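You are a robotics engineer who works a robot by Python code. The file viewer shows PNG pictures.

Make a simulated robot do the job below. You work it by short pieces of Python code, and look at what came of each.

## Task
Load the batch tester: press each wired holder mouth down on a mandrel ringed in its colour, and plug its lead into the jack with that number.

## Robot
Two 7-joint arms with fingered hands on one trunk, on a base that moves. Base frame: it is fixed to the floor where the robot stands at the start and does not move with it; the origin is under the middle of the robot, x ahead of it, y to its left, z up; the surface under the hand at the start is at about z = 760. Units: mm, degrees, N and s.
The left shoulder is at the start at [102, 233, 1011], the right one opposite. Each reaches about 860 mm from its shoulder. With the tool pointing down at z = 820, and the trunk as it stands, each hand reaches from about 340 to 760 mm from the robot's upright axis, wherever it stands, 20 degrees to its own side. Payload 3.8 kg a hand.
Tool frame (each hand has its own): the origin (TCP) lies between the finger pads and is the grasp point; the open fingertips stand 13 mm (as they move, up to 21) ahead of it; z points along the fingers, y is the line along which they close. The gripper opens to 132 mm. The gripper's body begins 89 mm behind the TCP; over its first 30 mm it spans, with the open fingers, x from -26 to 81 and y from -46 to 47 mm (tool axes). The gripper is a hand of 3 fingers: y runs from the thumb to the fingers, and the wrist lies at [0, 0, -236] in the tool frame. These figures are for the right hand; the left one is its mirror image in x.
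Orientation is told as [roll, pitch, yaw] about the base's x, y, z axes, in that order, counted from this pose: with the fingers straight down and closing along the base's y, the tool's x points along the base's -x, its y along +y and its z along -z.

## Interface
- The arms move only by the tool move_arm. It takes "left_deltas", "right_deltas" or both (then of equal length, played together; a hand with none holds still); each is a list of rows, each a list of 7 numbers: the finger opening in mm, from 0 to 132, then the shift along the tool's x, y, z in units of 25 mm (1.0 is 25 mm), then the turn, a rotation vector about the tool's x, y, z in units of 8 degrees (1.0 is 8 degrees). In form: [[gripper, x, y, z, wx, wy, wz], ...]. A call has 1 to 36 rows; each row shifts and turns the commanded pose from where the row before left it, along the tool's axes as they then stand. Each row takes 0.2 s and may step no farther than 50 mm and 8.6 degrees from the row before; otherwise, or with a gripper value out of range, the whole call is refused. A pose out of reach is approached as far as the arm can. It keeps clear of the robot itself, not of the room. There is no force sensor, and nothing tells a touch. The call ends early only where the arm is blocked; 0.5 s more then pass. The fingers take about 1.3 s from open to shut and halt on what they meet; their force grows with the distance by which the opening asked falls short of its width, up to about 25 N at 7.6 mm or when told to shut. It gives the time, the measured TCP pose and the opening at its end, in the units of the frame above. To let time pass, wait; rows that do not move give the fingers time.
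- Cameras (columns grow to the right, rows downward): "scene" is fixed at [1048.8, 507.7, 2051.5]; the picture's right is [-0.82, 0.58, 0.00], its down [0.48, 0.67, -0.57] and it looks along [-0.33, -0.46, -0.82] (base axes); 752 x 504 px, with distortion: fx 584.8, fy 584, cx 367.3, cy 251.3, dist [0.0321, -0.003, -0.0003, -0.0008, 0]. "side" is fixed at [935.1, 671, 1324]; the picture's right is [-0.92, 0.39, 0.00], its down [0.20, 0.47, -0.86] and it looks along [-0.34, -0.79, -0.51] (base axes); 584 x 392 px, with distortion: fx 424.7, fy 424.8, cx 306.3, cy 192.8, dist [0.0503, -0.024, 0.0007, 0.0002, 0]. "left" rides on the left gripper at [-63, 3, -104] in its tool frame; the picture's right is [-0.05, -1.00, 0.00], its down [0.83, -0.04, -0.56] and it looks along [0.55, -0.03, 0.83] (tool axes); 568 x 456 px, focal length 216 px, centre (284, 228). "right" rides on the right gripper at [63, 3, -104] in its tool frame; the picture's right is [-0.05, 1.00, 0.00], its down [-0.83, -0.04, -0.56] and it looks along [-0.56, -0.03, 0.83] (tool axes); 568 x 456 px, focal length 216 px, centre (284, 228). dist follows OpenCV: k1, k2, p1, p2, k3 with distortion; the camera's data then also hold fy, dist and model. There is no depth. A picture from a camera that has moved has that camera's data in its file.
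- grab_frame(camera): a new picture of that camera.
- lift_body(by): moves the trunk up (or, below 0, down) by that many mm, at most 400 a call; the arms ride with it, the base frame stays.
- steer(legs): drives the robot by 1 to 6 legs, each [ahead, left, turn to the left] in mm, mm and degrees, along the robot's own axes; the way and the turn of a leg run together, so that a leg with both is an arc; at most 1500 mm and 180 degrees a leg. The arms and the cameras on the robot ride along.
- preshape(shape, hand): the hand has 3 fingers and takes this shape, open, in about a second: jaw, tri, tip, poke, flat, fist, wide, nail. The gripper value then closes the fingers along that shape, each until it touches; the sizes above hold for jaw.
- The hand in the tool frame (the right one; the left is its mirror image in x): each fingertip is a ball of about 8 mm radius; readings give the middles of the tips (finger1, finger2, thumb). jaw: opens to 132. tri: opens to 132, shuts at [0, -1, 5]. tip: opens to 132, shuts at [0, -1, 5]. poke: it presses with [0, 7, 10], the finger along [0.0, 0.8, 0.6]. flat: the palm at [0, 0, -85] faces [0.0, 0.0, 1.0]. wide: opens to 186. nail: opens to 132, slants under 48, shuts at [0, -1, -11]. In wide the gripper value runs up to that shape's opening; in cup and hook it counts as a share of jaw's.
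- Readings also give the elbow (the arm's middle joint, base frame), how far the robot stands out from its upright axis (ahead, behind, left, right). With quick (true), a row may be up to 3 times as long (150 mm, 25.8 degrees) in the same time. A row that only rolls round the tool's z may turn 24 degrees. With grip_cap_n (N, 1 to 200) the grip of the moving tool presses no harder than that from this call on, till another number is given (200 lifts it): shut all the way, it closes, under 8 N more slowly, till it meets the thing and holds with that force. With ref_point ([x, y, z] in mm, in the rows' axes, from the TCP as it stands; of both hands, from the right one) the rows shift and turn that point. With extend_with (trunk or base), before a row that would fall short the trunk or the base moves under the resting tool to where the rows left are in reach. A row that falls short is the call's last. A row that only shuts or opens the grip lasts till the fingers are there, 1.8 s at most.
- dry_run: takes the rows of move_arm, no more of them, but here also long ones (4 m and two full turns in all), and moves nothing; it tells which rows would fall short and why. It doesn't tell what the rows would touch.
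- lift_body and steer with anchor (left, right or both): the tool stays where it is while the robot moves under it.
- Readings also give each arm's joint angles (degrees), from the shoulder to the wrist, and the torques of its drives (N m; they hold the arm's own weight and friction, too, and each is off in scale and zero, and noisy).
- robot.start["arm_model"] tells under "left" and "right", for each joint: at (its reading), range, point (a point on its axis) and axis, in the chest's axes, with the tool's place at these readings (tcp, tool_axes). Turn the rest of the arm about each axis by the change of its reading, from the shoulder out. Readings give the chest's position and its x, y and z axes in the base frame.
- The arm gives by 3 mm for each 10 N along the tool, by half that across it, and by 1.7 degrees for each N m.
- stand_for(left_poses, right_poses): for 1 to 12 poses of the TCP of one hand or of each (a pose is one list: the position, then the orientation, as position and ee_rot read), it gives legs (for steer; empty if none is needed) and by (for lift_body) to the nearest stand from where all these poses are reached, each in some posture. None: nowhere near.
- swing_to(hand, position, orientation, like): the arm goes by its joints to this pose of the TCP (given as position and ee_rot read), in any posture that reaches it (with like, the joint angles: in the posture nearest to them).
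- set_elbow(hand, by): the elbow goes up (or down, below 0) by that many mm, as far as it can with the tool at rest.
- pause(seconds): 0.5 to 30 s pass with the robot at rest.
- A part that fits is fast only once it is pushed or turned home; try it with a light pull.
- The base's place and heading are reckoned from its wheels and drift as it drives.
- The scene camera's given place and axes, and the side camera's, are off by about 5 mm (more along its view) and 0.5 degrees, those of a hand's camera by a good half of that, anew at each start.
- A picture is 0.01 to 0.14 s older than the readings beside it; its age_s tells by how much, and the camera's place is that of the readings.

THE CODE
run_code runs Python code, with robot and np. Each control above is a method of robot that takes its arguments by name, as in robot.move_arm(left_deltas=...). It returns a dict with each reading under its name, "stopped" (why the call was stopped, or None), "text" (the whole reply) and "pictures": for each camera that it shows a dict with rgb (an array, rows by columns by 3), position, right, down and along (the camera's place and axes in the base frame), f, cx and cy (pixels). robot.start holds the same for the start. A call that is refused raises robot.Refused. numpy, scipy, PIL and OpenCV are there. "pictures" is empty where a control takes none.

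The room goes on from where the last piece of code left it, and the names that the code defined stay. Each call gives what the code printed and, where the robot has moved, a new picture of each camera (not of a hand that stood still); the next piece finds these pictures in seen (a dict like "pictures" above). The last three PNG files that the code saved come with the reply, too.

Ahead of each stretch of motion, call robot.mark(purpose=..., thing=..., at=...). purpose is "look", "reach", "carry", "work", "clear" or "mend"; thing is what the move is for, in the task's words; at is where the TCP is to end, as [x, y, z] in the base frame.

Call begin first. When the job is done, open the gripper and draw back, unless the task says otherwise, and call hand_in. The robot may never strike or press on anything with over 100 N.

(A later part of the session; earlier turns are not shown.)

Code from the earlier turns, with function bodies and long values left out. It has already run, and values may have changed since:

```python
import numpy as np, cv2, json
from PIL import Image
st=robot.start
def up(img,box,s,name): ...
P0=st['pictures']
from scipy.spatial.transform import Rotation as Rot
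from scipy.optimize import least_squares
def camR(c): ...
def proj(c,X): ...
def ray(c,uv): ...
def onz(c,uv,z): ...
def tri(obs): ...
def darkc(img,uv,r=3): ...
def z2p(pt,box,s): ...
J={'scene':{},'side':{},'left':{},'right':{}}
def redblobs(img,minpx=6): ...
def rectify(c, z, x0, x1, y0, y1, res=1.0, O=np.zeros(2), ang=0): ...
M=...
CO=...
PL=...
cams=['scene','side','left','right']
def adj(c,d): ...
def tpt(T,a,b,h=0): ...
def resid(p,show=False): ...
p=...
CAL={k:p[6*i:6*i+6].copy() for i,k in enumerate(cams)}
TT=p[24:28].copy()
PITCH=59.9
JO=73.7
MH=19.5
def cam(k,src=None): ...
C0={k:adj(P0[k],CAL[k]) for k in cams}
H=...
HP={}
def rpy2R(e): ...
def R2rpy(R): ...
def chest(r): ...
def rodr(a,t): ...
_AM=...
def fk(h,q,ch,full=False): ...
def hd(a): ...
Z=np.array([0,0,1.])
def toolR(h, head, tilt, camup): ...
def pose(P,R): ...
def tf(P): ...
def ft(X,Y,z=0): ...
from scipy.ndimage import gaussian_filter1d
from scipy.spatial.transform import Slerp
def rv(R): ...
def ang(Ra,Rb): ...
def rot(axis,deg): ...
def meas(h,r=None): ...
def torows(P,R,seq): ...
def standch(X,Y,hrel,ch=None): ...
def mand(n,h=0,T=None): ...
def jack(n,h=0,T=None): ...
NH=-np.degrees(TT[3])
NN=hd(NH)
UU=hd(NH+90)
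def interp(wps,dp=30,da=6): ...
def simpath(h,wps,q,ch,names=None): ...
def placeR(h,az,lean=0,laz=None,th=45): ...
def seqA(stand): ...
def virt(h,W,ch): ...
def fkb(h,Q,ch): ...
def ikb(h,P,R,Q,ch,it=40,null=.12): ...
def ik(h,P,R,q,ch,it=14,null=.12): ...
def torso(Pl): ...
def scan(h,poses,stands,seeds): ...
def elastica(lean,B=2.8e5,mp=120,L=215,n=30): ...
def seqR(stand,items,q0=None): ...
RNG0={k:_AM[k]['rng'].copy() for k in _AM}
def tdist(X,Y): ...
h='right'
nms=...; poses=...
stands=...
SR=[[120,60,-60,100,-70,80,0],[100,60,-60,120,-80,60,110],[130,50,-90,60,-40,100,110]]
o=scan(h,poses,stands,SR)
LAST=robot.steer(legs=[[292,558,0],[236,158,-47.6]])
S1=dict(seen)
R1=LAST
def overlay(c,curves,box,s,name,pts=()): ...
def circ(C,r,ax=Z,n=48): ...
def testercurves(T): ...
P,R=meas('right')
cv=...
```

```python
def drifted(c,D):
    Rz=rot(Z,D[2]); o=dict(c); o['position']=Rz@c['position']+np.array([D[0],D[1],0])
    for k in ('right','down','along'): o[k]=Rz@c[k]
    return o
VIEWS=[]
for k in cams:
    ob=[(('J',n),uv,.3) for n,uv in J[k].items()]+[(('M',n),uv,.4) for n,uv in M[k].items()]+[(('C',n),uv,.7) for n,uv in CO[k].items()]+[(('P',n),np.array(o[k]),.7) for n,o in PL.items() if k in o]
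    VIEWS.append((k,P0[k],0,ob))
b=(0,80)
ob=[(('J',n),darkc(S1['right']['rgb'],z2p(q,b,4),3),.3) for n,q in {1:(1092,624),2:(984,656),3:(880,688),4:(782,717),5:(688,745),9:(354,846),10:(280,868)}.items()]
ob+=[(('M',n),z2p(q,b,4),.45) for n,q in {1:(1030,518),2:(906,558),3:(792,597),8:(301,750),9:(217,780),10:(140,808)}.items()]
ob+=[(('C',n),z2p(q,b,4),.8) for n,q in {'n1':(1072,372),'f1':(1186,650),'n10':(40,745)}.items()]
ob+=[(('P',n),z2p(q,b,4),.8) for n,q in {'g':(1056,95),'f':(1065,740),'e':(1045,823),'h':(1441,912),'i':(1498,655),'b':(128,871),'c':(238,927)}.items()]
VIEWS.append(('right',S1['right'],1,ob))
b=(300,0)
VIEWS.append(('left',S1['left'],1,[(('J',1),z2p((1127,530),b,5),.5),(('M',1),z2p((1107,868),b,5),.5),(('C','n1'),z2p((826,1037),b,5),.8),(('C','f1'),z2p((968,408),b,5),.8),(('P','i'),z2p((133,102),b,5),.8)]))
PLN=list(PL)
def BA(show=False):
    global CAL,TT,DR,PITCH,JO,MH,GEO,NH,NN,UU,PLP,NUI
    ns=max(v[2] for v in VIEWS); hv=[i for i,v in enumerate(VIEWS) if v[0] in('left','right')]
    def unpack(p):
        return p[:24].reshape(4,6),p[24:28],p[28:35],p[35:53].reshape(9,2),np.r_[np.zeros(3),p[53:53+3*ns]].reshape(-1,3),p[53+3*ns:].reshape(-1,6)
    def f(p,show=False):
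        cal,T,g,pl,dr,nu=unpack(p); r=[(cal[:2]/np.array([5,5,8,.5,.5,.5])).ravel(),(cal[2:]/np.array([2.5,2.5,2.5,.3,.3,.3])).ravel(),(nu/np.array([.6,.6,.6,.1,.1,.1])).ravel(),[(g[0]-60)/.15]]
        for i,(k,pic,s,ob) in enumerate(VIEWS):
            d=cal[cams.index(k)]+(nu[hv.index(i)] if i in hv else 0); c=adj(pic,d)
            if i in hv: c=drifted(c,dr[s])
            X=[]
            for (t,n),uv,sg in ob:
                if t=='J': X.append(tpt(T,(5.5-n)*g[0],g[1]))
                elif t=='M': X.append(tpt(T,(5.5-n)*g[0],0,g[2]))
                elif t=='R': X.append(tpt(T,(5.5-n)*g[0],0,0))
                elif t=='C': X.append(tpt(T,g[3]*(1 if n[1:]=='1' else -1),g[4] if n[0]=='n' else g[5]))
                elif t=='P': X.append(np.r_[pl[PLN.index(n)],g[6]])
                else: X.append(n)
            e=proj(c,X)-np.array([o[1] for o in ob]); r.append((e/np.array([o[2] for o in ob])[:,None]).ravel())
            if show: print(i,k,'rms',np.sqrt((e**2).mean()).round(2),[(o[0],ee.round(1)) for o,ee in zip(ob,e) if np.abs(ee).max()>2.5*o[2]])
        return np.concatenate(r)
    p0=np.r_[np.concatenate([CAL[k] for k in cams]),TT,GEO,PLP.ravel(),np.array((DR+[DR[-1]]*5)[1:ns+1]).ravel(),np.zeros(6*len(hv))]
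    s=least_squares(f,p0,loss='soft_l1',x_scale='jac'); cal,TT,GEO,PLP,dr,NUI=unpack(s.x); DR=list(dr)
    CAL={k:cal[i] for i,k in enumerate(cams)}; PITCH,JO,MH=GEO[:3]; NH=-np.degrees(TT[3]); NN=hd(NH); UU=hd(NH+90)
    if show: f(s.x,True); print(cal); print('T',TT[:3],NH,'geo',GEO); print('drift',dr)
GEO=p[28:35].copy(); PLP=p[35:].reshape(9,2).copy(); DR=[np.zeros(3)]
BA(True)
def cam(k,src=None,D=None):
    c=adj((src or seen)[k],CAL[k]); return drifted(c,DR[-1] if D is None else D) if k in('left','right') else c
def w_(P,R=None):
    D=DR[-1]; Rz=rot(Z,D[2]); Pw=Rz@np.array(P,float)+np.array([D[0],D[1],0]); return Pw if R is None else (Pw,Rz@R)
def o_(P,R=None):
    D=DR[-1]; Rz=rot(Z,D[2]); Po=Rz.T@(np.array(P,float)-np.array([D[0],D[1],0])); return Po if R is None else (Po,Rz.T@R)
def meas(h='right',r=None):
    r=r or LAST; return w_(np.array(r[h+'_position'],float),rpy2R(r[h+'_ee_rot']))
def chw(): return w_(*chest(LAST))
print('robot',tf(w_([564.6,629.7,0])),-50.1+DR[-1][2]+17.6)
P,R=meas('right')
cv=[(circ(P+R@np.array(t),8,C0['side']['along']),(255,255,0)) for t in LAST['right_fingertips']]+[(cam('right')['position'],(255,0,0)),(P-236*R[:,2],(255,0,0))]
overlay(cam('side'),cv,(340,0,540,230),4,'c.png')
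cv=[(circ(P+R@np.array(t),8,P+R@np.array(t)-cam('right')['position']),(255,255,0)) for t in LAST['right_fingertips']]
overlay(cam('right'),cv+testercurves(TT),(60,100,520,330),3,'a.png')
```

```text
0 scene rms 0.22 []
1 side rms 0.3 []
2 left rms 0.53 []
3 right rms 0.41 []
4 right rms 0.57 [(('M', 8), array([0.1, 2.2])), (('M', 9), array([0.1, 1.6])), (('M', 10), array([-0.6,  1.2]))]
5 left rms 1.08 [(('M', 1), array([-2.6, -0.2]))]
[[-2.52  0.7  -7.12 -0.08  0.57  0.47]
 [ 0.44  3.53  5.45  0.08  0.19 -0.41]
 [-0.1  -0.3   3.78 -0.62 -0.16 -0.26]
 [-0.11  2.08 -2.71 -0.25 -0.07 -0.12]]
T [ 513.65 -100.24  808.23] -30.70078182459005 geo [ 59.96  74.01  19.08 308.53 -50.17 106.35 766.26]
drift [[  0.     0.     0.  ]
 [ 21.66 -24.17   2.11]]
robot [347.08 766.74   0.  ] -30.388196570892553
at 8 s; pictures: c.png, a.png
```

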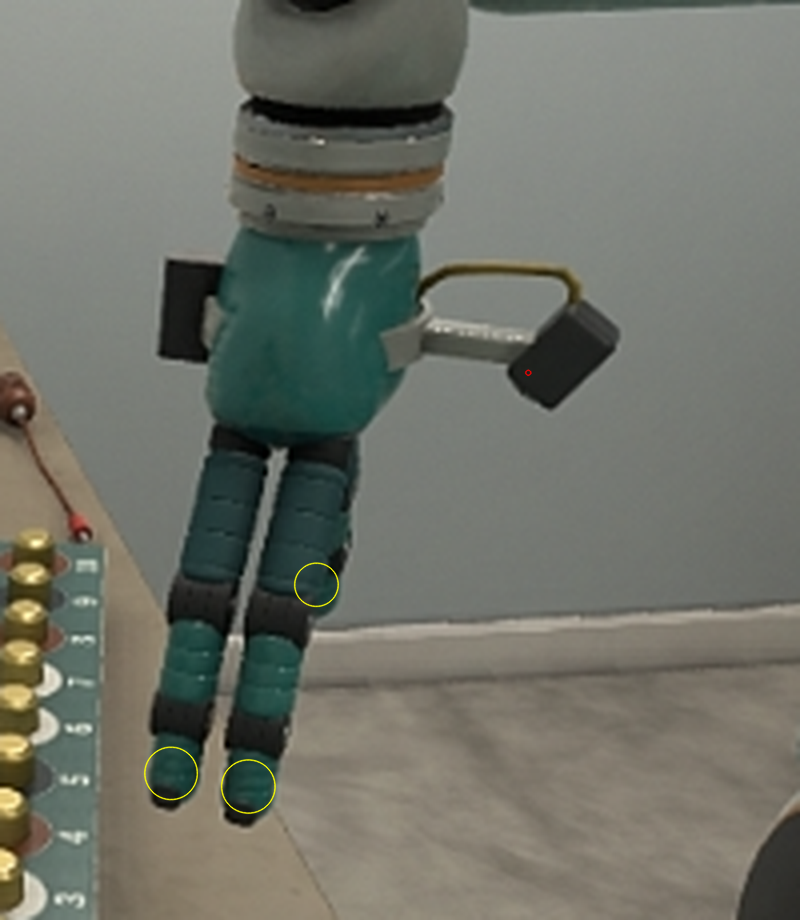

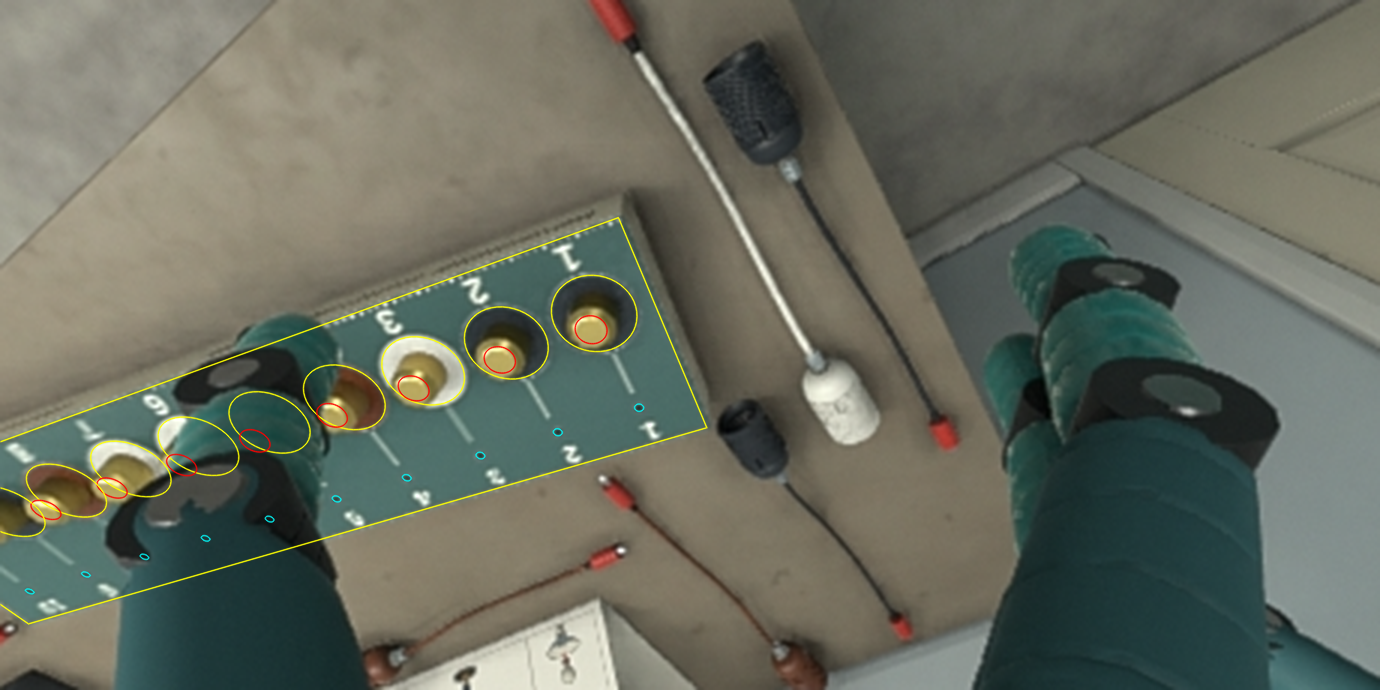

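```python
_circ=circ
def circ(C,r,ax=Z,n=48): return _circ(C,r,np.array(ax,float)/np.linalg.norm(ax),n)
C0={k:adj(P0[k],CAL[k]) for k in cams}
for k,hh in H.items():
    a=onz(C0['scene'],hh['sc'][0],778.7); b=onz(C0['scene'],hh['sc'][1],778.7); HP[k]=(b,np.degrees(np.arctan2(*(b-a)[1::-1])))
    print(k,b,HP[k][1].round(1))
ch=chw(); h='right'
for th in (30,35,40):
    Rg=toolR(h,HP['K2'][1],th,True); Pg=HP['K2'][0]
    for nm,P,R in [('g',Pg,Rg),('pre',Pg+Z*60,Rg),('pre2',Pg+Z*80,toolR(h,HP['K2'][1],th-12,True))]:
        Q,e,pts,mg=ikb(h,P,R,[[130,50,-90,60,-40,100,110],[45,145,27,117,-26,92,139]],ch,60)
        print(th,nm,np.round(Q[0]),e[0].round(1),'|',np.round(Q[1]),e[1].round(1))
Ppre,Rpre=HP['K2'][0]+Z*85,toolR(h,HP['K2'][1],25,True)
qa=np.array(LAST['right_joint angles']); qb=ikb(h,Ppre,Rpre,[[130,50,-90,60,-40,100,110]],ch,60)[0][0]
for s in np.linspace(0,1,9):
    P,R,pts,_=fk(h,qa+(qb-qa)*s,ch,True); print(np.round(tf(P)),np.round(tf(pts[3])),np.round(R[:,2],2))
print(robot.dry_run(right_deltas=torows(*meas(),[(Ppre,Rpre,56),(HP['K2'][0],toolR(h,HP['K2'][1],35,True),56)]))['text'])
hdg=-50.1+DR[-1][2]; RO=w_([564.6,629.7,0])
def rf(x,y,z): return RO+rot(Z,hdg)@np.array([x,y,z],float)
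PLk=rf(260,470,930); RLk=rot(Z,60)@meas('left')[1]
simpath('left',[meas('left'),(rf(450,280,980),rot(Z,30)@meas('left')[1]),(PLk,RLk)],LAST['left_joint angles'],ch)
print(tf(PLk),proj(cam('side'),[PLk,PLk+Z*236]),proj(cam('scene'),[PLk,PLk+Z*236]))
```

```text
K1 [652.49 277.85 778.7 ] 163.2
W1 [835.81 173.9  778.7 ] -16.3
K2 [814.7  105.24 778.7 ] 162.6
B1 [1049.44  -78.01  778.7 ] -13.2
B2 [ 715.72 -352.19  778.7 ] -109.4
K3 [ 615.24 -713.62  778.7 ] -103.0
W2 [ 585.11 -889.11  778.7 ] -110.8
K4 [ 336.19 -820.25  778.7 ] -106.2
W3 [ 247.49 -790.72  778.7 ] -109.6
B3 [ 181.48 -737.7   778.7 ] -108.1
30 g [ 132.   39. -111.   59.  -57.  101.  100.] 0.0 | [-50. 146.  78.  66. -63.  97. 117.] 365.4
30 pre [ 138.   40. -113.   59.  -52.  105.   98.] 0.0 | [-46. 146.  81.  64. -62. 104. 116.] 347.5
30 pre2 [ 140.   51. -104.   74.  -60.   98.  106.] 0.0 | [-42. 146.  81.  71. -64.  97. 114.] 263.1
35 g [ 131.   34. -114.   51.  -54.  106.   95.] 0.0 | [-51. 146.  78.  63. -62. 101. 118.] 396.5
35 pre [ 138.   35. -117.   51.  -49.  110.   94.] 0.0 | [-47. 146.  81.  61. -61. 107. 117.] 377.0
35 pre2 [ 140.   47. -108.   68.  -56.  101.  103.] 0.0 | [-43. 146.  81.  67. -63. 101. 115.] 297.7
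40 g [ 129.   28. -118.   41.  -51.  112.   91.] 0.0 | [-52. 146.  78.  60. -61. 104. 119.] 425.1
40 pre [ 137.   29. -125.   42.  -44.  114.   88.] 0.0 | [-66. 146. 113.  92. -73. 114. 117.] 235.7
40 pre2 [ 141.   42. -112.   61.  -52.  105.   99.] 0.0 | [-44. 146.  82.  64. -62. 104. 115.] 329.9
[ 506.  426. 1054.] [ 222.  341. 1252.] [-0.  0. -1.]
[ 512.  359. 1069.] [ 192.  290. 1199.] [ 0.22  0.14 -0.97]
[ 525.  304. 1050.] [ 194.  245. 1140.] [ 0.36  0.29 -0.89]
[ 556.  275. 1008.] [ 228.  209. 1087.] [ 0.4   0.44 -0.81]
[602. 278. 957.] [ 287.  190. 1050.] [ 0.34  0.56 -0.76]
[650. 304. 909.] [ 362.  189. 1037.] [ 0.19  0.63 -0.76]
[689. 337. 871.] [ 438.  211. 1048.] [-0.02  0.59 -0.81]
[719. 355. 852.] [ 504.  253. 1078.] [-0.23  0.42 -0.88]
[745. 347. 864.] [ 551.  313. 1122.] [-0.4   0.13 -0.91]
right hand would fall short: row 1, 2 (row 1: joint 2 at its end (1 is at the shoulder); short by 157.0 mm and 20.0 degrees; another posture of the arm reaches the last pose; with extend_with the robot looks for a place from which the rows are in reach)
right fingertips at the last pose, as now bent (base frame): [[811.0, 175.0, 782.0], [829.0, 168.0, 768.0], [771.0, 31.0, 776.0]]
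   1 [142.  91. -80. 110. -63. 104.  -7.] err 0.0 elbow(tf) [ 815. 1060. 1129.]
   2 [115. 146. -68. 127. -61.  99. -17.] err 0.0 elbow(tf) [ 577. 1220. 1107.]
[ 809.11 1040.65  930.  ] [[  5547.23 -19651.16]
 [-55434.29 103252.25]] [[449.95 858.24]
 [476.2  923.29]]
at 8 s; pictures: scene, side
```

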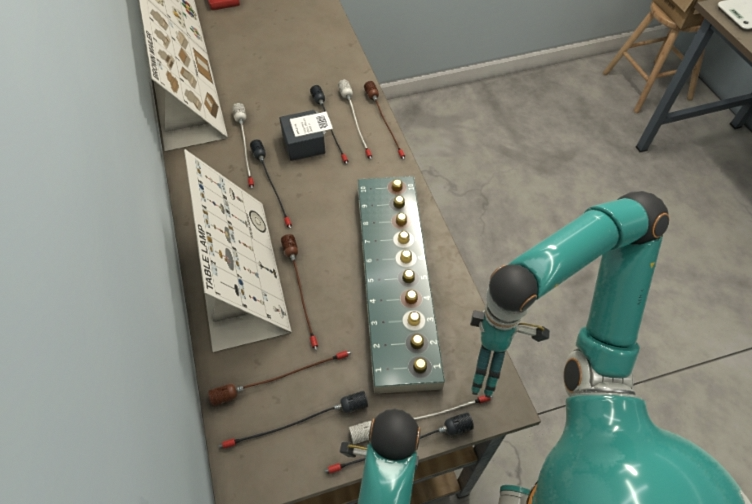

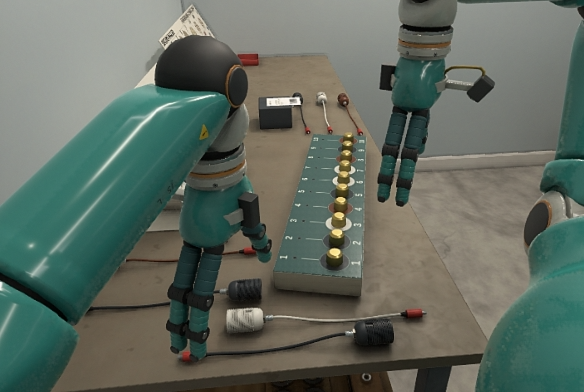

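```python
GR={'right':132.,'left':132.}
def W(P,R,g=None,v=42,w=7.8): return dict(P=np.array(P,float),R=R,g=g,v=v,w=w)
def plan(P,R,g,wps,sig=.55):
    ts=[0]; Ps=[P]; Rs=[R]; gs=[g]
    for a in wps:
        g2=gs[-1] if a['g'] is None else a['g']
        ts.append(ts[-1]+max(np.linalg.norm(a['P']-Ps[-1])/a['v'],ang(Rs[-1],a['R'])/a['w'],abs(g2-gs[-1])/20,.3)); Ps.append(a['P']); Rs.append(a['R']); gs.append(g2)
    pad=1.6*sig; n=int(np.ceil(ts[-1]+2*pad-.3)); T=ts[-1]+2*pad
    tt=np.linspace(-pad,ts[-1]+pad,n*10+1); tc=np.clip(tt,0,ts[-1])
    PP=np.stack([np.interp(tc,ts,np.array(Ps)[:,i]) for i in range(3)],1); Qq=Slerp(ts,Rot.from_matrix(Rs))(tc).as_quat(); G=np.interp(tc,ts,gs)
    for i in range(1,len(Qq)):
        if Qq[i]@Qq[i-1]<0: Qq[i]*=-1
    s=sig*10*n/T; PP=gaussian_filter1d(PP,s,axis=0,mode='nearest'); Qq=gaussian_filter1d(Qq,s,axis=0,mode='nearest')
    seq=[(PP[i],Rot.from_quat(Qq[i]).as_matrix(),G[i]) for i in range(10,n*10+1,10)]
    seq[-1]=(Ps[-1],Rs[-1],gs[-1]); return seq
def brief(r,h='right'):
    P,R=meas(h,r); print('t',r['time'],'P',P.round(1),'grip',r[h+'_gripper_width'],'q',np.round(r[h+'_joint angles']).astype(int),'stopped',r['stopped'])
    for k in r:
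        if 'short' in k or 'block' in k: print(k,r[k])
def go(wps,h='right',dry=False,sig=.55,tail=(),**kw):
    global LAST
    P,R=meas(h); seq=plan(P,R,GR[h],wps,sig); seq+=[(seq[-1][0],seq[-1][1],g) for g in tail]; rows=torows(P,R,seq)
    if dry:
        q=LAST[h+'_joint angles']; mm=99; ch=chw()
        for a,b_,_ in seq:
            q,e,_,el=ik(h,a,b_,q,ch,8); mm=min(mm,np.minimum(q-_AM[h]['rng'][:,0],_AM[h]['rng'][:,1]-q).min())
        print(len(rows),'rows; own ik end',np.round(q),'min margin',round(mm,1),'err',round(e,1))
        if len(rows)>36: rows=torows(P,R,seq[1::2]+seq[-1:])
        print(robot.dry_run(**{h+'_deltas':rows})['text'].split('\n')[0]); return seq
    assert len(rows)<=36,len(rows)
    LAST=robot.move_arm(**{h+'_deltas':rows},**kw); GR[h]=seq[-1][2]; brief(LAST,h)
    P2,R2=meas(h); print('  rows',len(rows),'off',(P2-seq[-1][0]).round(1),np.degrees(rv(R2@seq[-1][1].T)).round(2))
    return LAST
def mark(pu,thing,P): robot.mark(purpose=pu,thing=thing,at=[float(v) for v in np.round(o_(P))])
Ppre,Rpre=HP['K2'][0]+Z*150,toolR('right',HP['K2'][1],15,True)
qb=ikb('right',Ppre,Rpre,[[130,50,-90,60,-40,100,110]],ch,60)[0][0]; print(qb)
for s in np.linspace(0,1,7):
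    P,R,pts,_=fk('right',qa+(qb-qa)*s,ch,True); print(np.round(tf(P)),round(P[2]-83*abs(R[2,1])-13))
RL=meas('left')[1]
wl=[W(rf(420,280,1010),rot(Z,25)@RL),W(rf(320,440,1020),rot(Z,45)@RL)]
_=go(wl,'left',dry=True)
```

```text
[ 146.51   53.32 -102.91   72.87  -57.13  102.2   105.46]
[ 506.  426. 1054.] 1041
[ 512.  345. 1071.] 1033
[ 537.  289. 1042.] 987
[592. 279. 992.] 930
[657. 308. 946.] 888
[708. 343. 919.] 876
[745. 347. 929.] 916
13 rows; own ik end [ 85. 138. -33. 111. -49. 102. -29.] min margin 0.5 err 0.0
left hand would fall short: row 10, 11, 12, 13 (row 10: joint 6 at its end (1 is at the shoulder); short by 6.0 mm and 1.0 degrees; another posture of the arm reaches the last pose; with extend_with the robot looks for a place from which the rows are in reach)
at 8 s; pictures: scene, side
```

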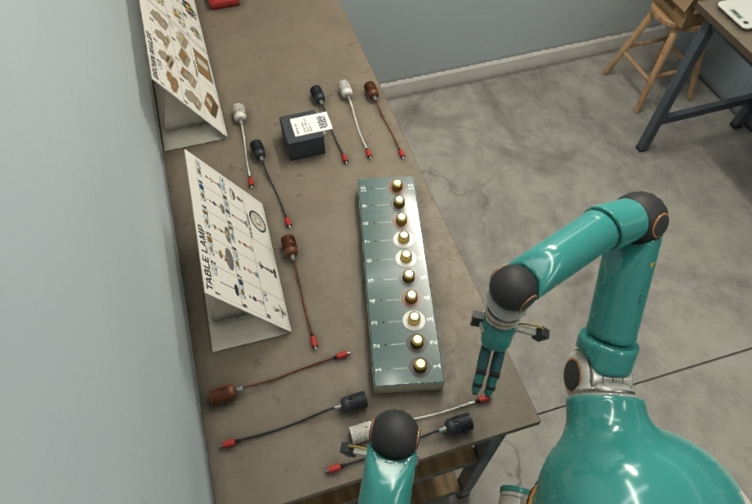

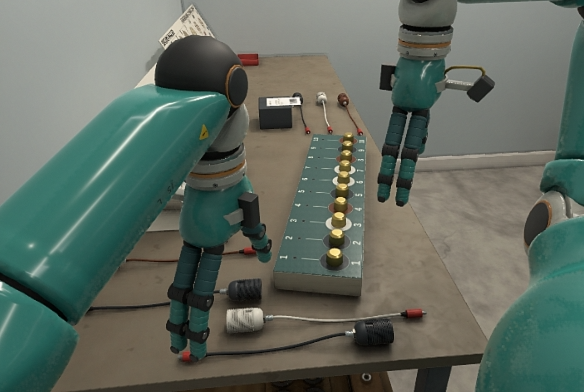

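```python
tl=lambda a,d: rot(np.cross(hd(hdg+a),Z),d)
wl=[W(rf(440,290,1005),tl(20,12)@rot(Z,20)@RL),W(rf(350,480,1020),tl(45,25)@rot(Z,40)@RL)]
print((wl[1]['R'])[:,2],hd(hdg+45))
seq=plan(*meas('left'),132,wl); r=robot.dry_run(left_deltas=torows(*meas('left'),seq)); print(r['text'])
if 'would fall short: row' not in r['text']:
    mark('clear','left hand out of the work space',wl[-1]['P']); go(wl,'left')
    mark('reach','black wired holder',HP['K2'][0])
    Po,Ro=o_(Ppre,Rpre)
    LAST=robot.swing_to(hand='right',position=list(map(float,Po)),orientation=list(map(float,R2rpy(Ro))),like=list(map(float,qb))); brief(LAST)
```

```text
[ 0.42 -0.02 -0.91] [ 1.   -0.05  0.  ]
every row is in reach
left fingertips at the last pose, as now bent (base frame): [[1182.0, 740.0, 1023.0], [1160.0, 744.0, 1013.0], [1147.0, 595.0, 1014.0]]
t 11.0 P [1155.   688.8 1022.7] grip 131.7 q [128 130 -57 125 -79 108 -25] stopped None
  rows 13 off [1.4 1.7 2.7] [-0.09 -0.08  0.15]
t 15.4 P [814.3 105.1 929.8] grip 131.8 q [ 145   54 -100   72  -59  103  106] stopped None
at 15 s; pictures: scene, right, left, side
```

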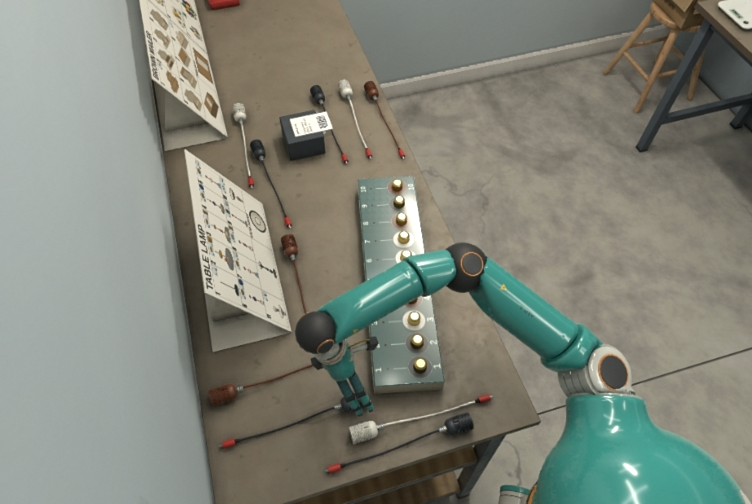

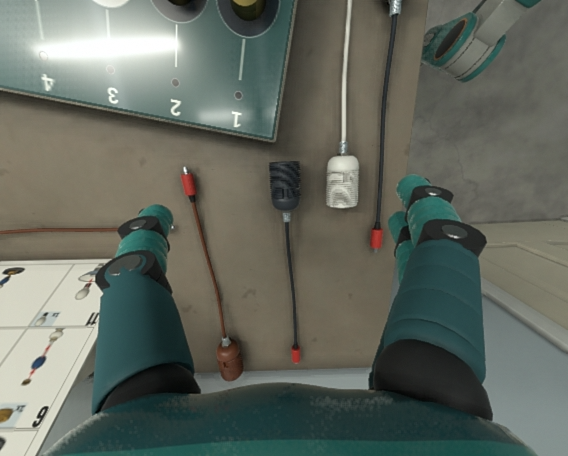

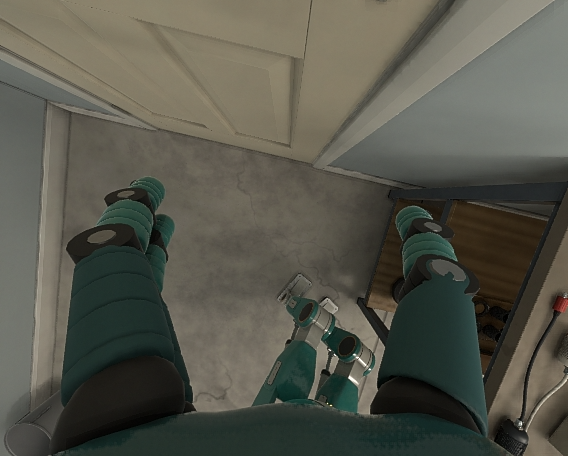

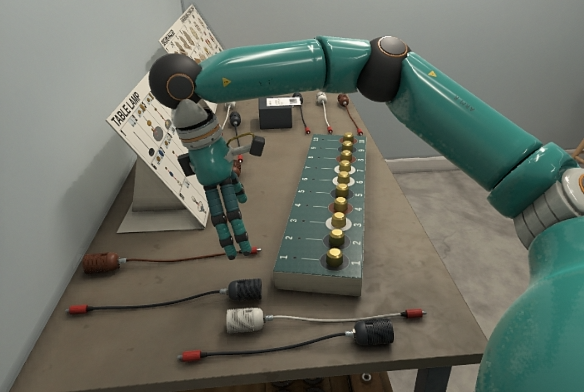

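```python
S2=dict(seen)
def silh(c,O,a,prof):
    # outline of a body of revolution: O on the axis, a axis direction, prof [(s,r)]; returns two side curves
    a=np.array(a,float); out=[[],[]]; prof=np.array(prof,float); dr=np.gradient(prof[:,1],prof[:,0])
    v=c['position']-O; va=v@a; vp=v-va*a; d=np.linalg.norm(vp); e1=vp/d; e2=np.cross(a,e1)
    for (s,r),k in zip(prof,dr):
        cs=(r+k*(va-s))/d
        if abs(cs)>1: continue
        sn=np.sqrt(1-cs*cs)
        for j,sg in enumerate((1,-1)): out[j].append(O+a*s+r*(cs*e1+sg*sn*e2))
    return [np.array(o) for o in out if len(o)]
HR=19.3; HL=61.
def hprof():
    t=np.linspace(0.05,1.5,10); return [(s,HR) for s in np.linspace(0,HL-12,9)]+[(HL-12+12*np.sin(x),HR-12+12*np.cos(x)) for x in t]
def holdercurves(c,Mo,up_):  # Mo mouth centre, up_ from mouth to cap
    cv=[(s,(0,255,0)) for s in silh(c,Mo,up_,hprof())]+[(s,(0,255,0)) for s in silh(c,Mo,up_,[(HL,4.7),(HL+14,4.7)])]
    return cv+[(circ(Mo,HR,up_),(255,255,0)),(circ(Mo+up_*(HL+14),4.7,up_),(255,255,0))]
c=cam('right'); cv=testercurves(TT)
for k in ('K2','W1'): cv+=holdercurves(c,HP[k][0]+hd(HP[k][1])*30.5,-hd(HP[k][1]))
overlay(c,cv,(255,130,375,235),11,'a.png'); overlay(c,cv,(0,0,320,220),4,'b.png')
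P,R=meas(); overlay(c,[(circ(P+R@np.array(t),8,P+R@np.array(t)-c['position']),(255,255,0)) for t in LAST['right_fingertips']],(100,150,500,300),4,'c.png')
```

```text
at 15 s; pictures: a.png, b.png, c.png
```

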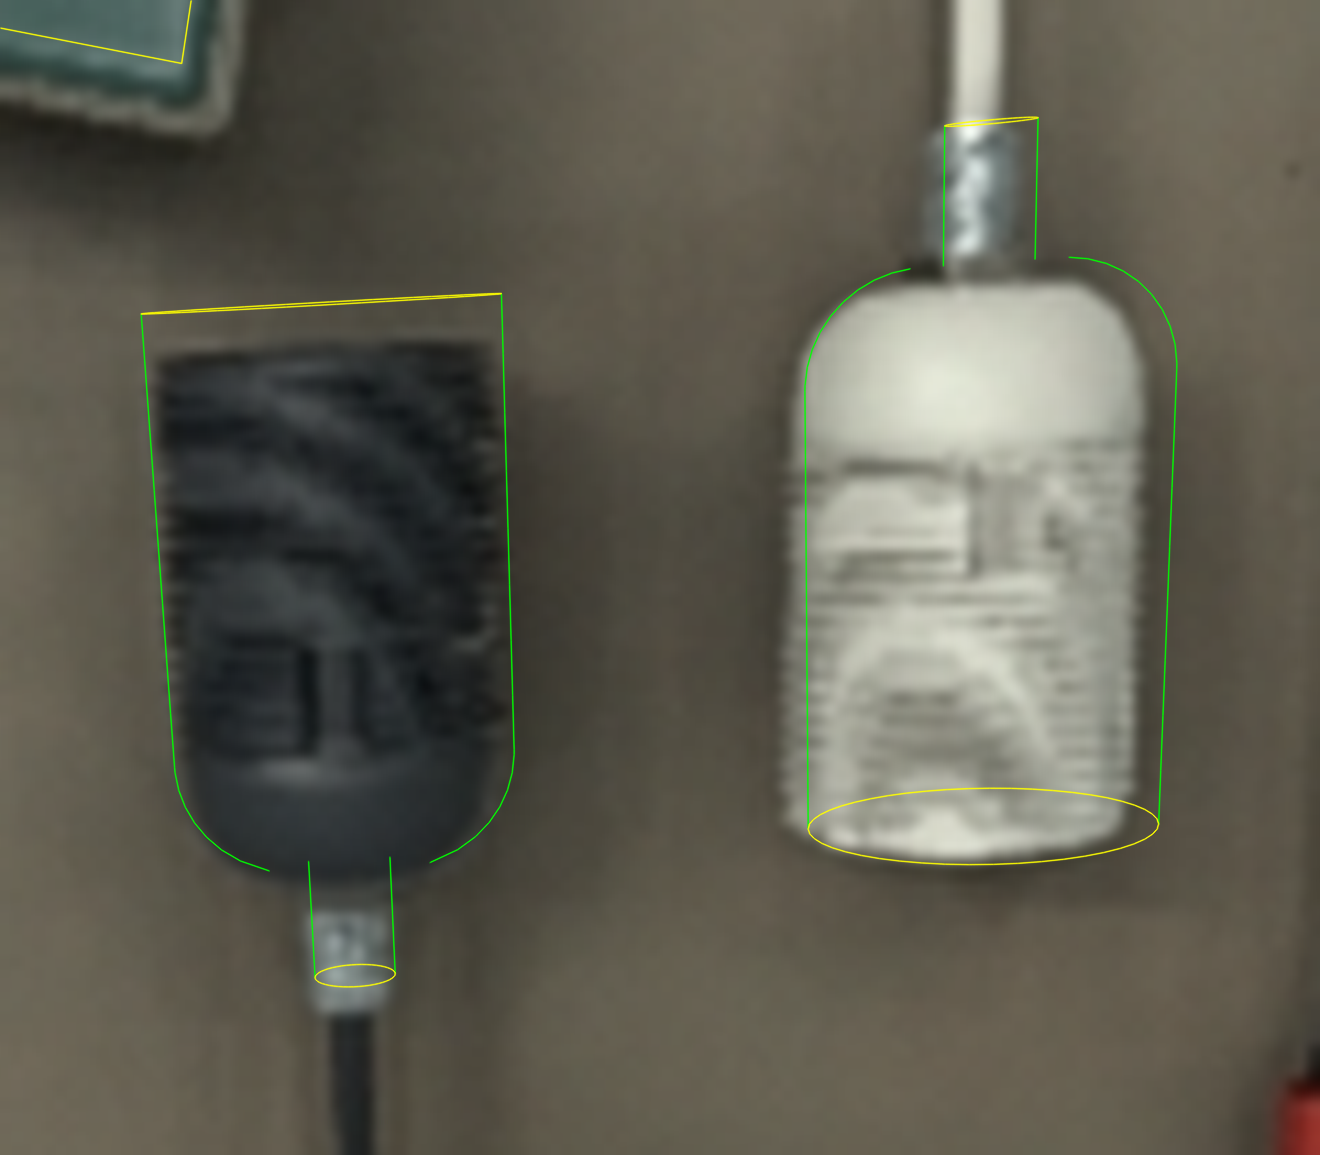

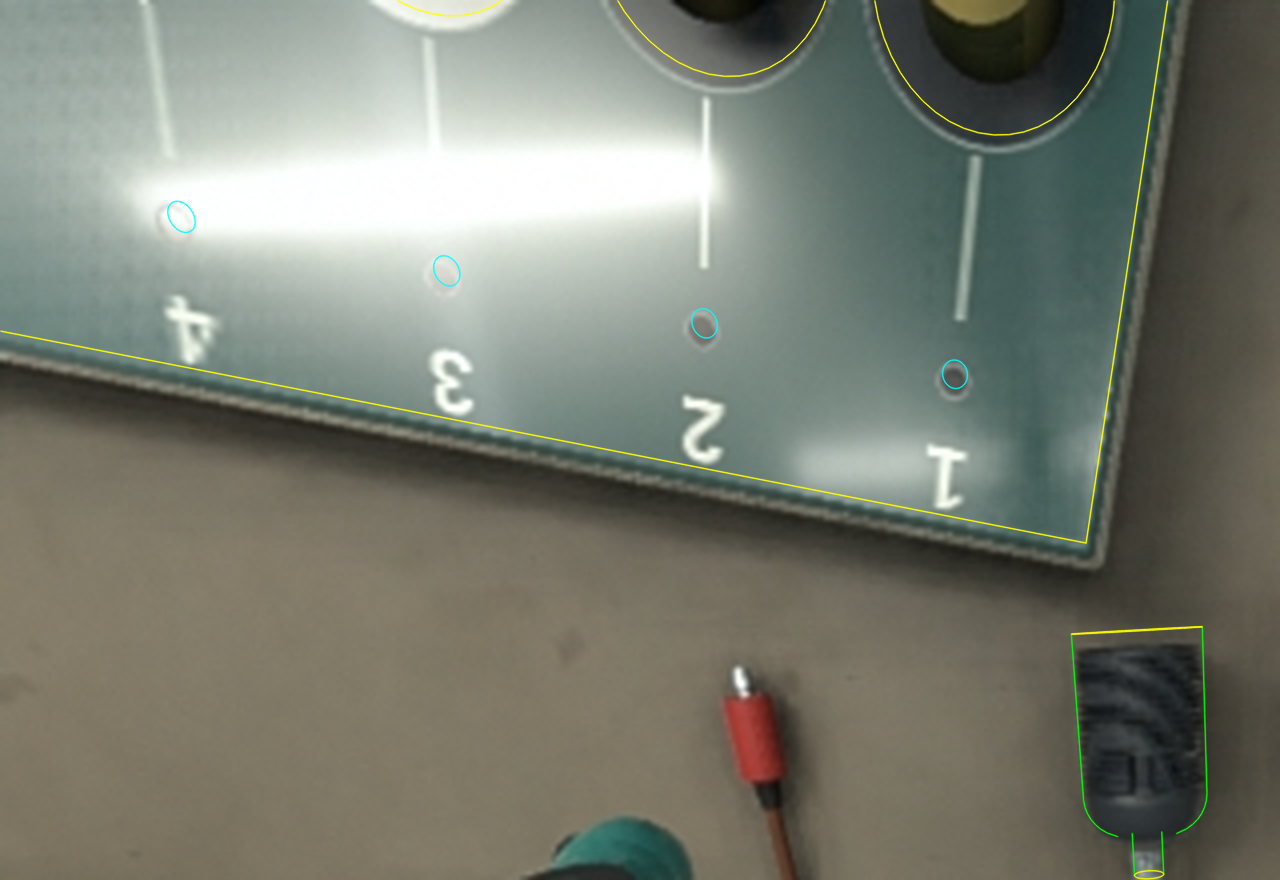

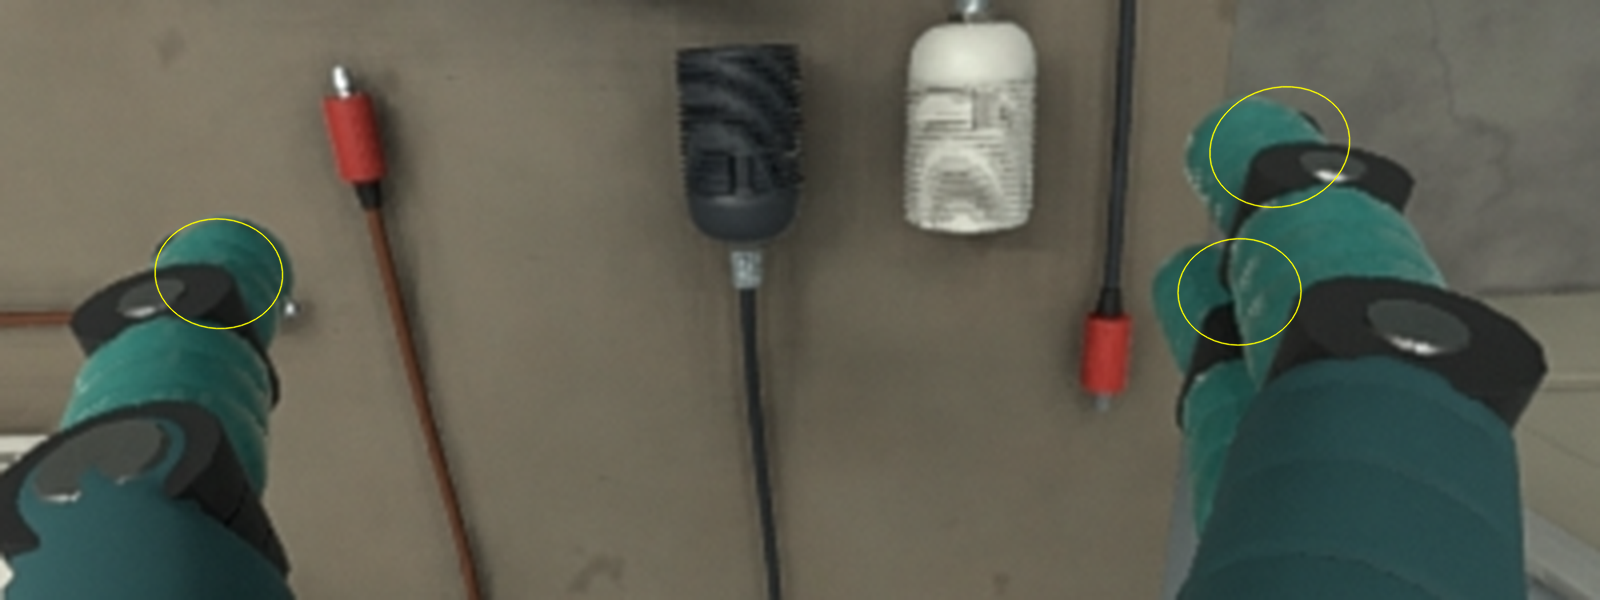

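```python
from scipy.ndimage import map_coordinates, gaussian_filter
def intool(pic,r):
    P,R=np.array(r['right_position']),rpy2R(r['right_ee_rot']); return R.T@(pic['position']-P),camR(pic)@R
for pic,r in [(P0['right'],st),(S1['right'],R1),(S2['right'],LAST)]: print(*intool(pic,r))
def edge(img,uv,nrm,k=2.5,sg=.5,chan=None):
    ts=np.arange(-k-1,k+1.01,.25); pts=np.array(uv)[None]+ts[:,None]*np.array(nrm)[None]; tg=np.array([-nrm[1],nrm[0]])
    f=img.astype(float) if chan is None else chan
    v=sum(np.stack([map_coordinates(f[...,i],[pts[:,1]+o*tg[1],pts[:,0]+o*tg[0]],order=1,mode='nearest') for i in range(f.shape[2])],1) for o in(-1,0,1))/3
    g=np.linalg.norm(gaussian_filter1d(v,sg*4,axis=0,order=1,mode='nearest'),axis=1)*4; g2=g.copy(); g2[:4]=0; g2[-4:]=0
    i=np.argmax(g2); d=.5*(g[i-1]-g[i+1])/(g[i-1]-2*g[i]+g[i+1]-1e-9); t=ts[i]+np.clip(d,-1,1)*.25
    return np.array(uv)+t*np.array(nrm),g[i]
b=(100,150); TIPOBS=[]
for tip,cen,qs in [((0,-75,4.2),(225,280),[(175,232),(195,221),(225,217),(262,228),(283,252),(291,280)]),((12,73.8,4.8),(1255,160),[(1190,180),(1186,150),(1200,118),(1225,101),(1255,97),(1285,105)]),((-12,74.2,5),(1212,300),[(1152,295),(1160,265),(1180,250),(1200,244)])]:
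    for q in qs:
        n_=np.array(q,float)-cen; n_/=np.linalg.norm(n_); e,g=edge(S2['right']['rgb'],z2p(q,b,4),n_,1.5); TIPOBS.append((np.array(tip),e))
pc,Rc=intool(S2['right'],LAST)
CT=dict(position=pc,right=Rc[0],down=Rc[1],along=Rc[2],f=216.4,cx=284.,cy=228.)
def tipres(d,rad):
    c=adj(CT,d); return np.array([np.linalg.norm(np.cross(ray(c,uv),t-c['position']))-rad for t,uv in TIPOBS])
for rad in (8,8.5,9):
    s=least_squares(lambda d:np.r_[tipres(d,rad)/.3,d/np.array([2.5,2.5,2.5,.3,.3,.3])],np.zeros(6)); print(rad,s.x,s.cost,tipres(s.x,rad))
print(LAST['right_fingertips'])
```

```text
[  62.7     2.69 -103.5 ] [[-0.05  1.    0.  ]
 [-0.83 -0.04 -0.56]
 [-0.55 -0.03  0.83]]
[  62.59    3.11 -104.11] [[-0.05  1.   -0.  ]
 [-0.83 -0.04 -0.55]
 [-0.55 -0.03  0.83]]
[  61.58    2.62 -101.72] [[-0.05  1.   -0.  ]
 [-0.83 -0.04 -0.55]
 [-0.55 -0.03  0.83]]
8 [ 0.76  0.88 -6.64  0.21 -0.43  0.42] 16.127290635438296 [ 0.4  -0.04  0.14 -0.13 -0.08  0.33 -0.36 -0.13  0.04 -0.16 -0.47 -0.75 -0.15 -0.04  0.46  0.58]
8.5 [ 0.56  0.18 -6.02  0.25 -0.47  0.37] 20.86828971846981 [ 0.1  -0.14  0.23 -0.   -0.14 -0.05 -0.66 -0.17  0.13 -0.09 -0.53 -1.06 -0.23  0.08  0.59  0.64]
9 [ 0.36 -0.52 -5.4   0.3  -0.5   0.32] 29.830025949559335 [-0.15 -0.21  0.33  0.14 -0.15 -0.37 -0.91 -0.19  0.22 -0.02 -0.58 -1.32 -0.28  0.2   0.72  0.71]
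[[11.6, 73.4, 4.5], [-11.8, 74.5, 5.0], [0.4, -75.8, 3.7]]
at 15 s; pictures: none, as the robot has not moved
```

```python
r=robot.grab_frame(camera='right'); print(r.keys()); print(r['text']); print({k:v for k,v in r['pictures']['right'].items() if k!='rgb'}); print({k:v for k,v in S2['right'].items() if k!='rgb'}); print(LAST['text']); print(LAST['pictures'].keys())
r2=robot.dry_run(right_deltas=[[132,0,0,0,0,0,0]]); print(r2['text'])
```

```text
dict_keys(['stopped', 'text', 'taken', 'pictures'])
taken
{'position': array([ 766.4,  113.2, 1044. ]), 'right': array([ 0.38,  0.92, -0.01]), 'down': array([ 0.88, -0.36,  0.32]), 'along': array([ 0.29, -0.13, -0.95]), 'f': 216.4, 'cx': 284.0, 'cy': 228.0, 'age_s': 0.051}
{'position': array([ 766.4,  113.2, 1044. ]), 'right': array([ 0.38,  0.92, -0.01]), 'down': array([ 0.88, -0.36,  0.32]), 'along': array([ 0.29, -0.13, -0.95]), 'f': 216.4, 'cx': 284.0, 'cy': 228.0, 'age_s': 0.051}
time: 15.4
left_position: [1158.3, 670.2, 1022.6]
left_ee_rot: [2.1, -25.0, -10.2]
left_gripper_width: 131.7
left_shape: jaw
left_fingertips: [[-11.9, 73.9, 5.2], [12.3, 73.8, 5.1], [0.5, -74.7, 4.4]]
left_joint angles: [127.4, 129.6, -56.6, 125.1, -78.7, 108.1, -24.7]
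left_joint torques: [0.77, -0.75, 5.17, -2.26, -0.41, -0.34, -0.01]
left_elbow: [1012.0, 938.9, 1093.2]
right_position: [796.9, 100.0, 929.8]
right_ee_rot: [0.2, 15.0, -19.5]
right_gripper_width: 131.8
right_shape: jaw
right_fingertips: [[11.6, 73.4, 4.5], [-11.8, 74.5, 5.0], [0.4, -75.8, 3.7]]
right_joint angles: [144.8, 53.5, -100.1, 72.5, -58.6, 103.4, 106.0]
right_joint torques: [15.24, 2.71, 5.42, -1.93, 0.0, 0.19, -0.02]
right_elbow: [557.1, 128.7, 1148.4]
trunk travel left (down, up): [-300.0, 182.0]
robot x, y, heading: [564.9, 629.6, -50.1]
stands out: [665.0, 289.0, 617.0, 404.0]
chest position: [598.9, 583.8, 1001.6]
chest axes: [[0.5441, -0.6443, -0.5375], [0.764, 0.6452, 0.0], [0.3468, -0.4106, 0.8433]]
dict_keys([])
every row is in reach
right fingertips at the last pose, as now bent (base frame): [[810.0, 174.0, 927.0], [832.0, 166.0, 921.0], [771.0, 30.0, 925.0]]
at 15 s; pictures: scene, side
```

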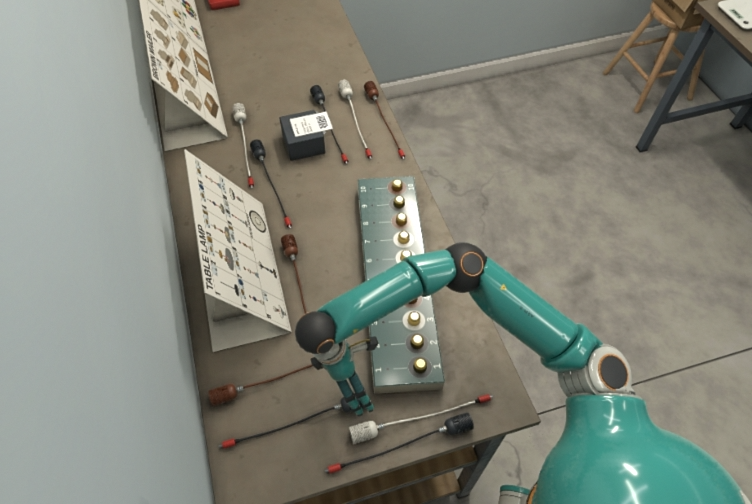

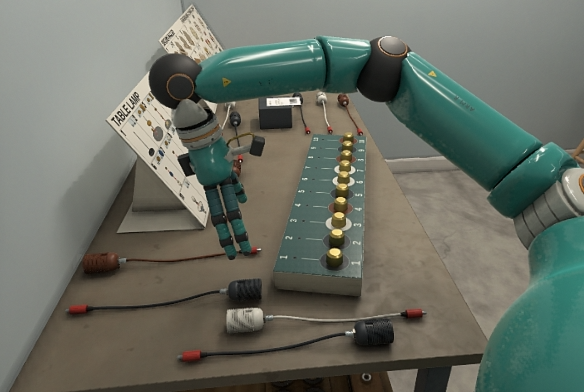

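```python
CT['position']=np.array([62.7,2.9,-103.7])
def ridge(gray,uv,nrm,k=3,sgn=1,sg=.7):
    ts=np.arange(-k-2,k+2.01,.25); pts=np.array(uv)[None]+ts[:,None]*np.array(nrm)[None]; tg=np.array([-nrm[1],nrm[0]])
    v=sum(map_coordinates(gray,[pts[:,1]+o*tg[1],pts[:,0]+o*tg[0]],order=1,mode='nearest') for o in(-1.5,-.5,.5,1.5))/4
    g=-sgn*gaussian_filter1d(v,sg*4,order=2,mode='nearest')*16; g2=g.copy(); g2[:8]=-99; g2[-8:]=-99
    i=np.argmax(g2); d=.5*(g[i-1]-g[i+1])/(g[i-1]-2*g[i]+g[i+1]-1e-9)
    return np.array(uv)+(ts[i]+np.clip(d,-1,1)*.25)*np.array(nrm),g[i]
ims=[]
for c_,n in [(cam('left',P0,DR[0]),6),(cam('left',P0,DR[0]),5),(cam('right',S2),1),(cam('right',S1),1)]:
    im=np.ascontiguousarray(rectify(c_,TT[2],-55,112,-33,33,.16,mand(n)[:2],NH))
    for b_ in (-27,0,27,74): cv2.line(im,(0,int((112-b_)/.16)),(25,int((112-b_)/.16)),(255,0,0),1)
    cv2.line(im,(206,0),(206,40),(255,0,0),1); ims.append(im)
Image.fromarray(np.hstack(ims)).save('a.png')
```

```text
at 15 s; pictures: a.png
```

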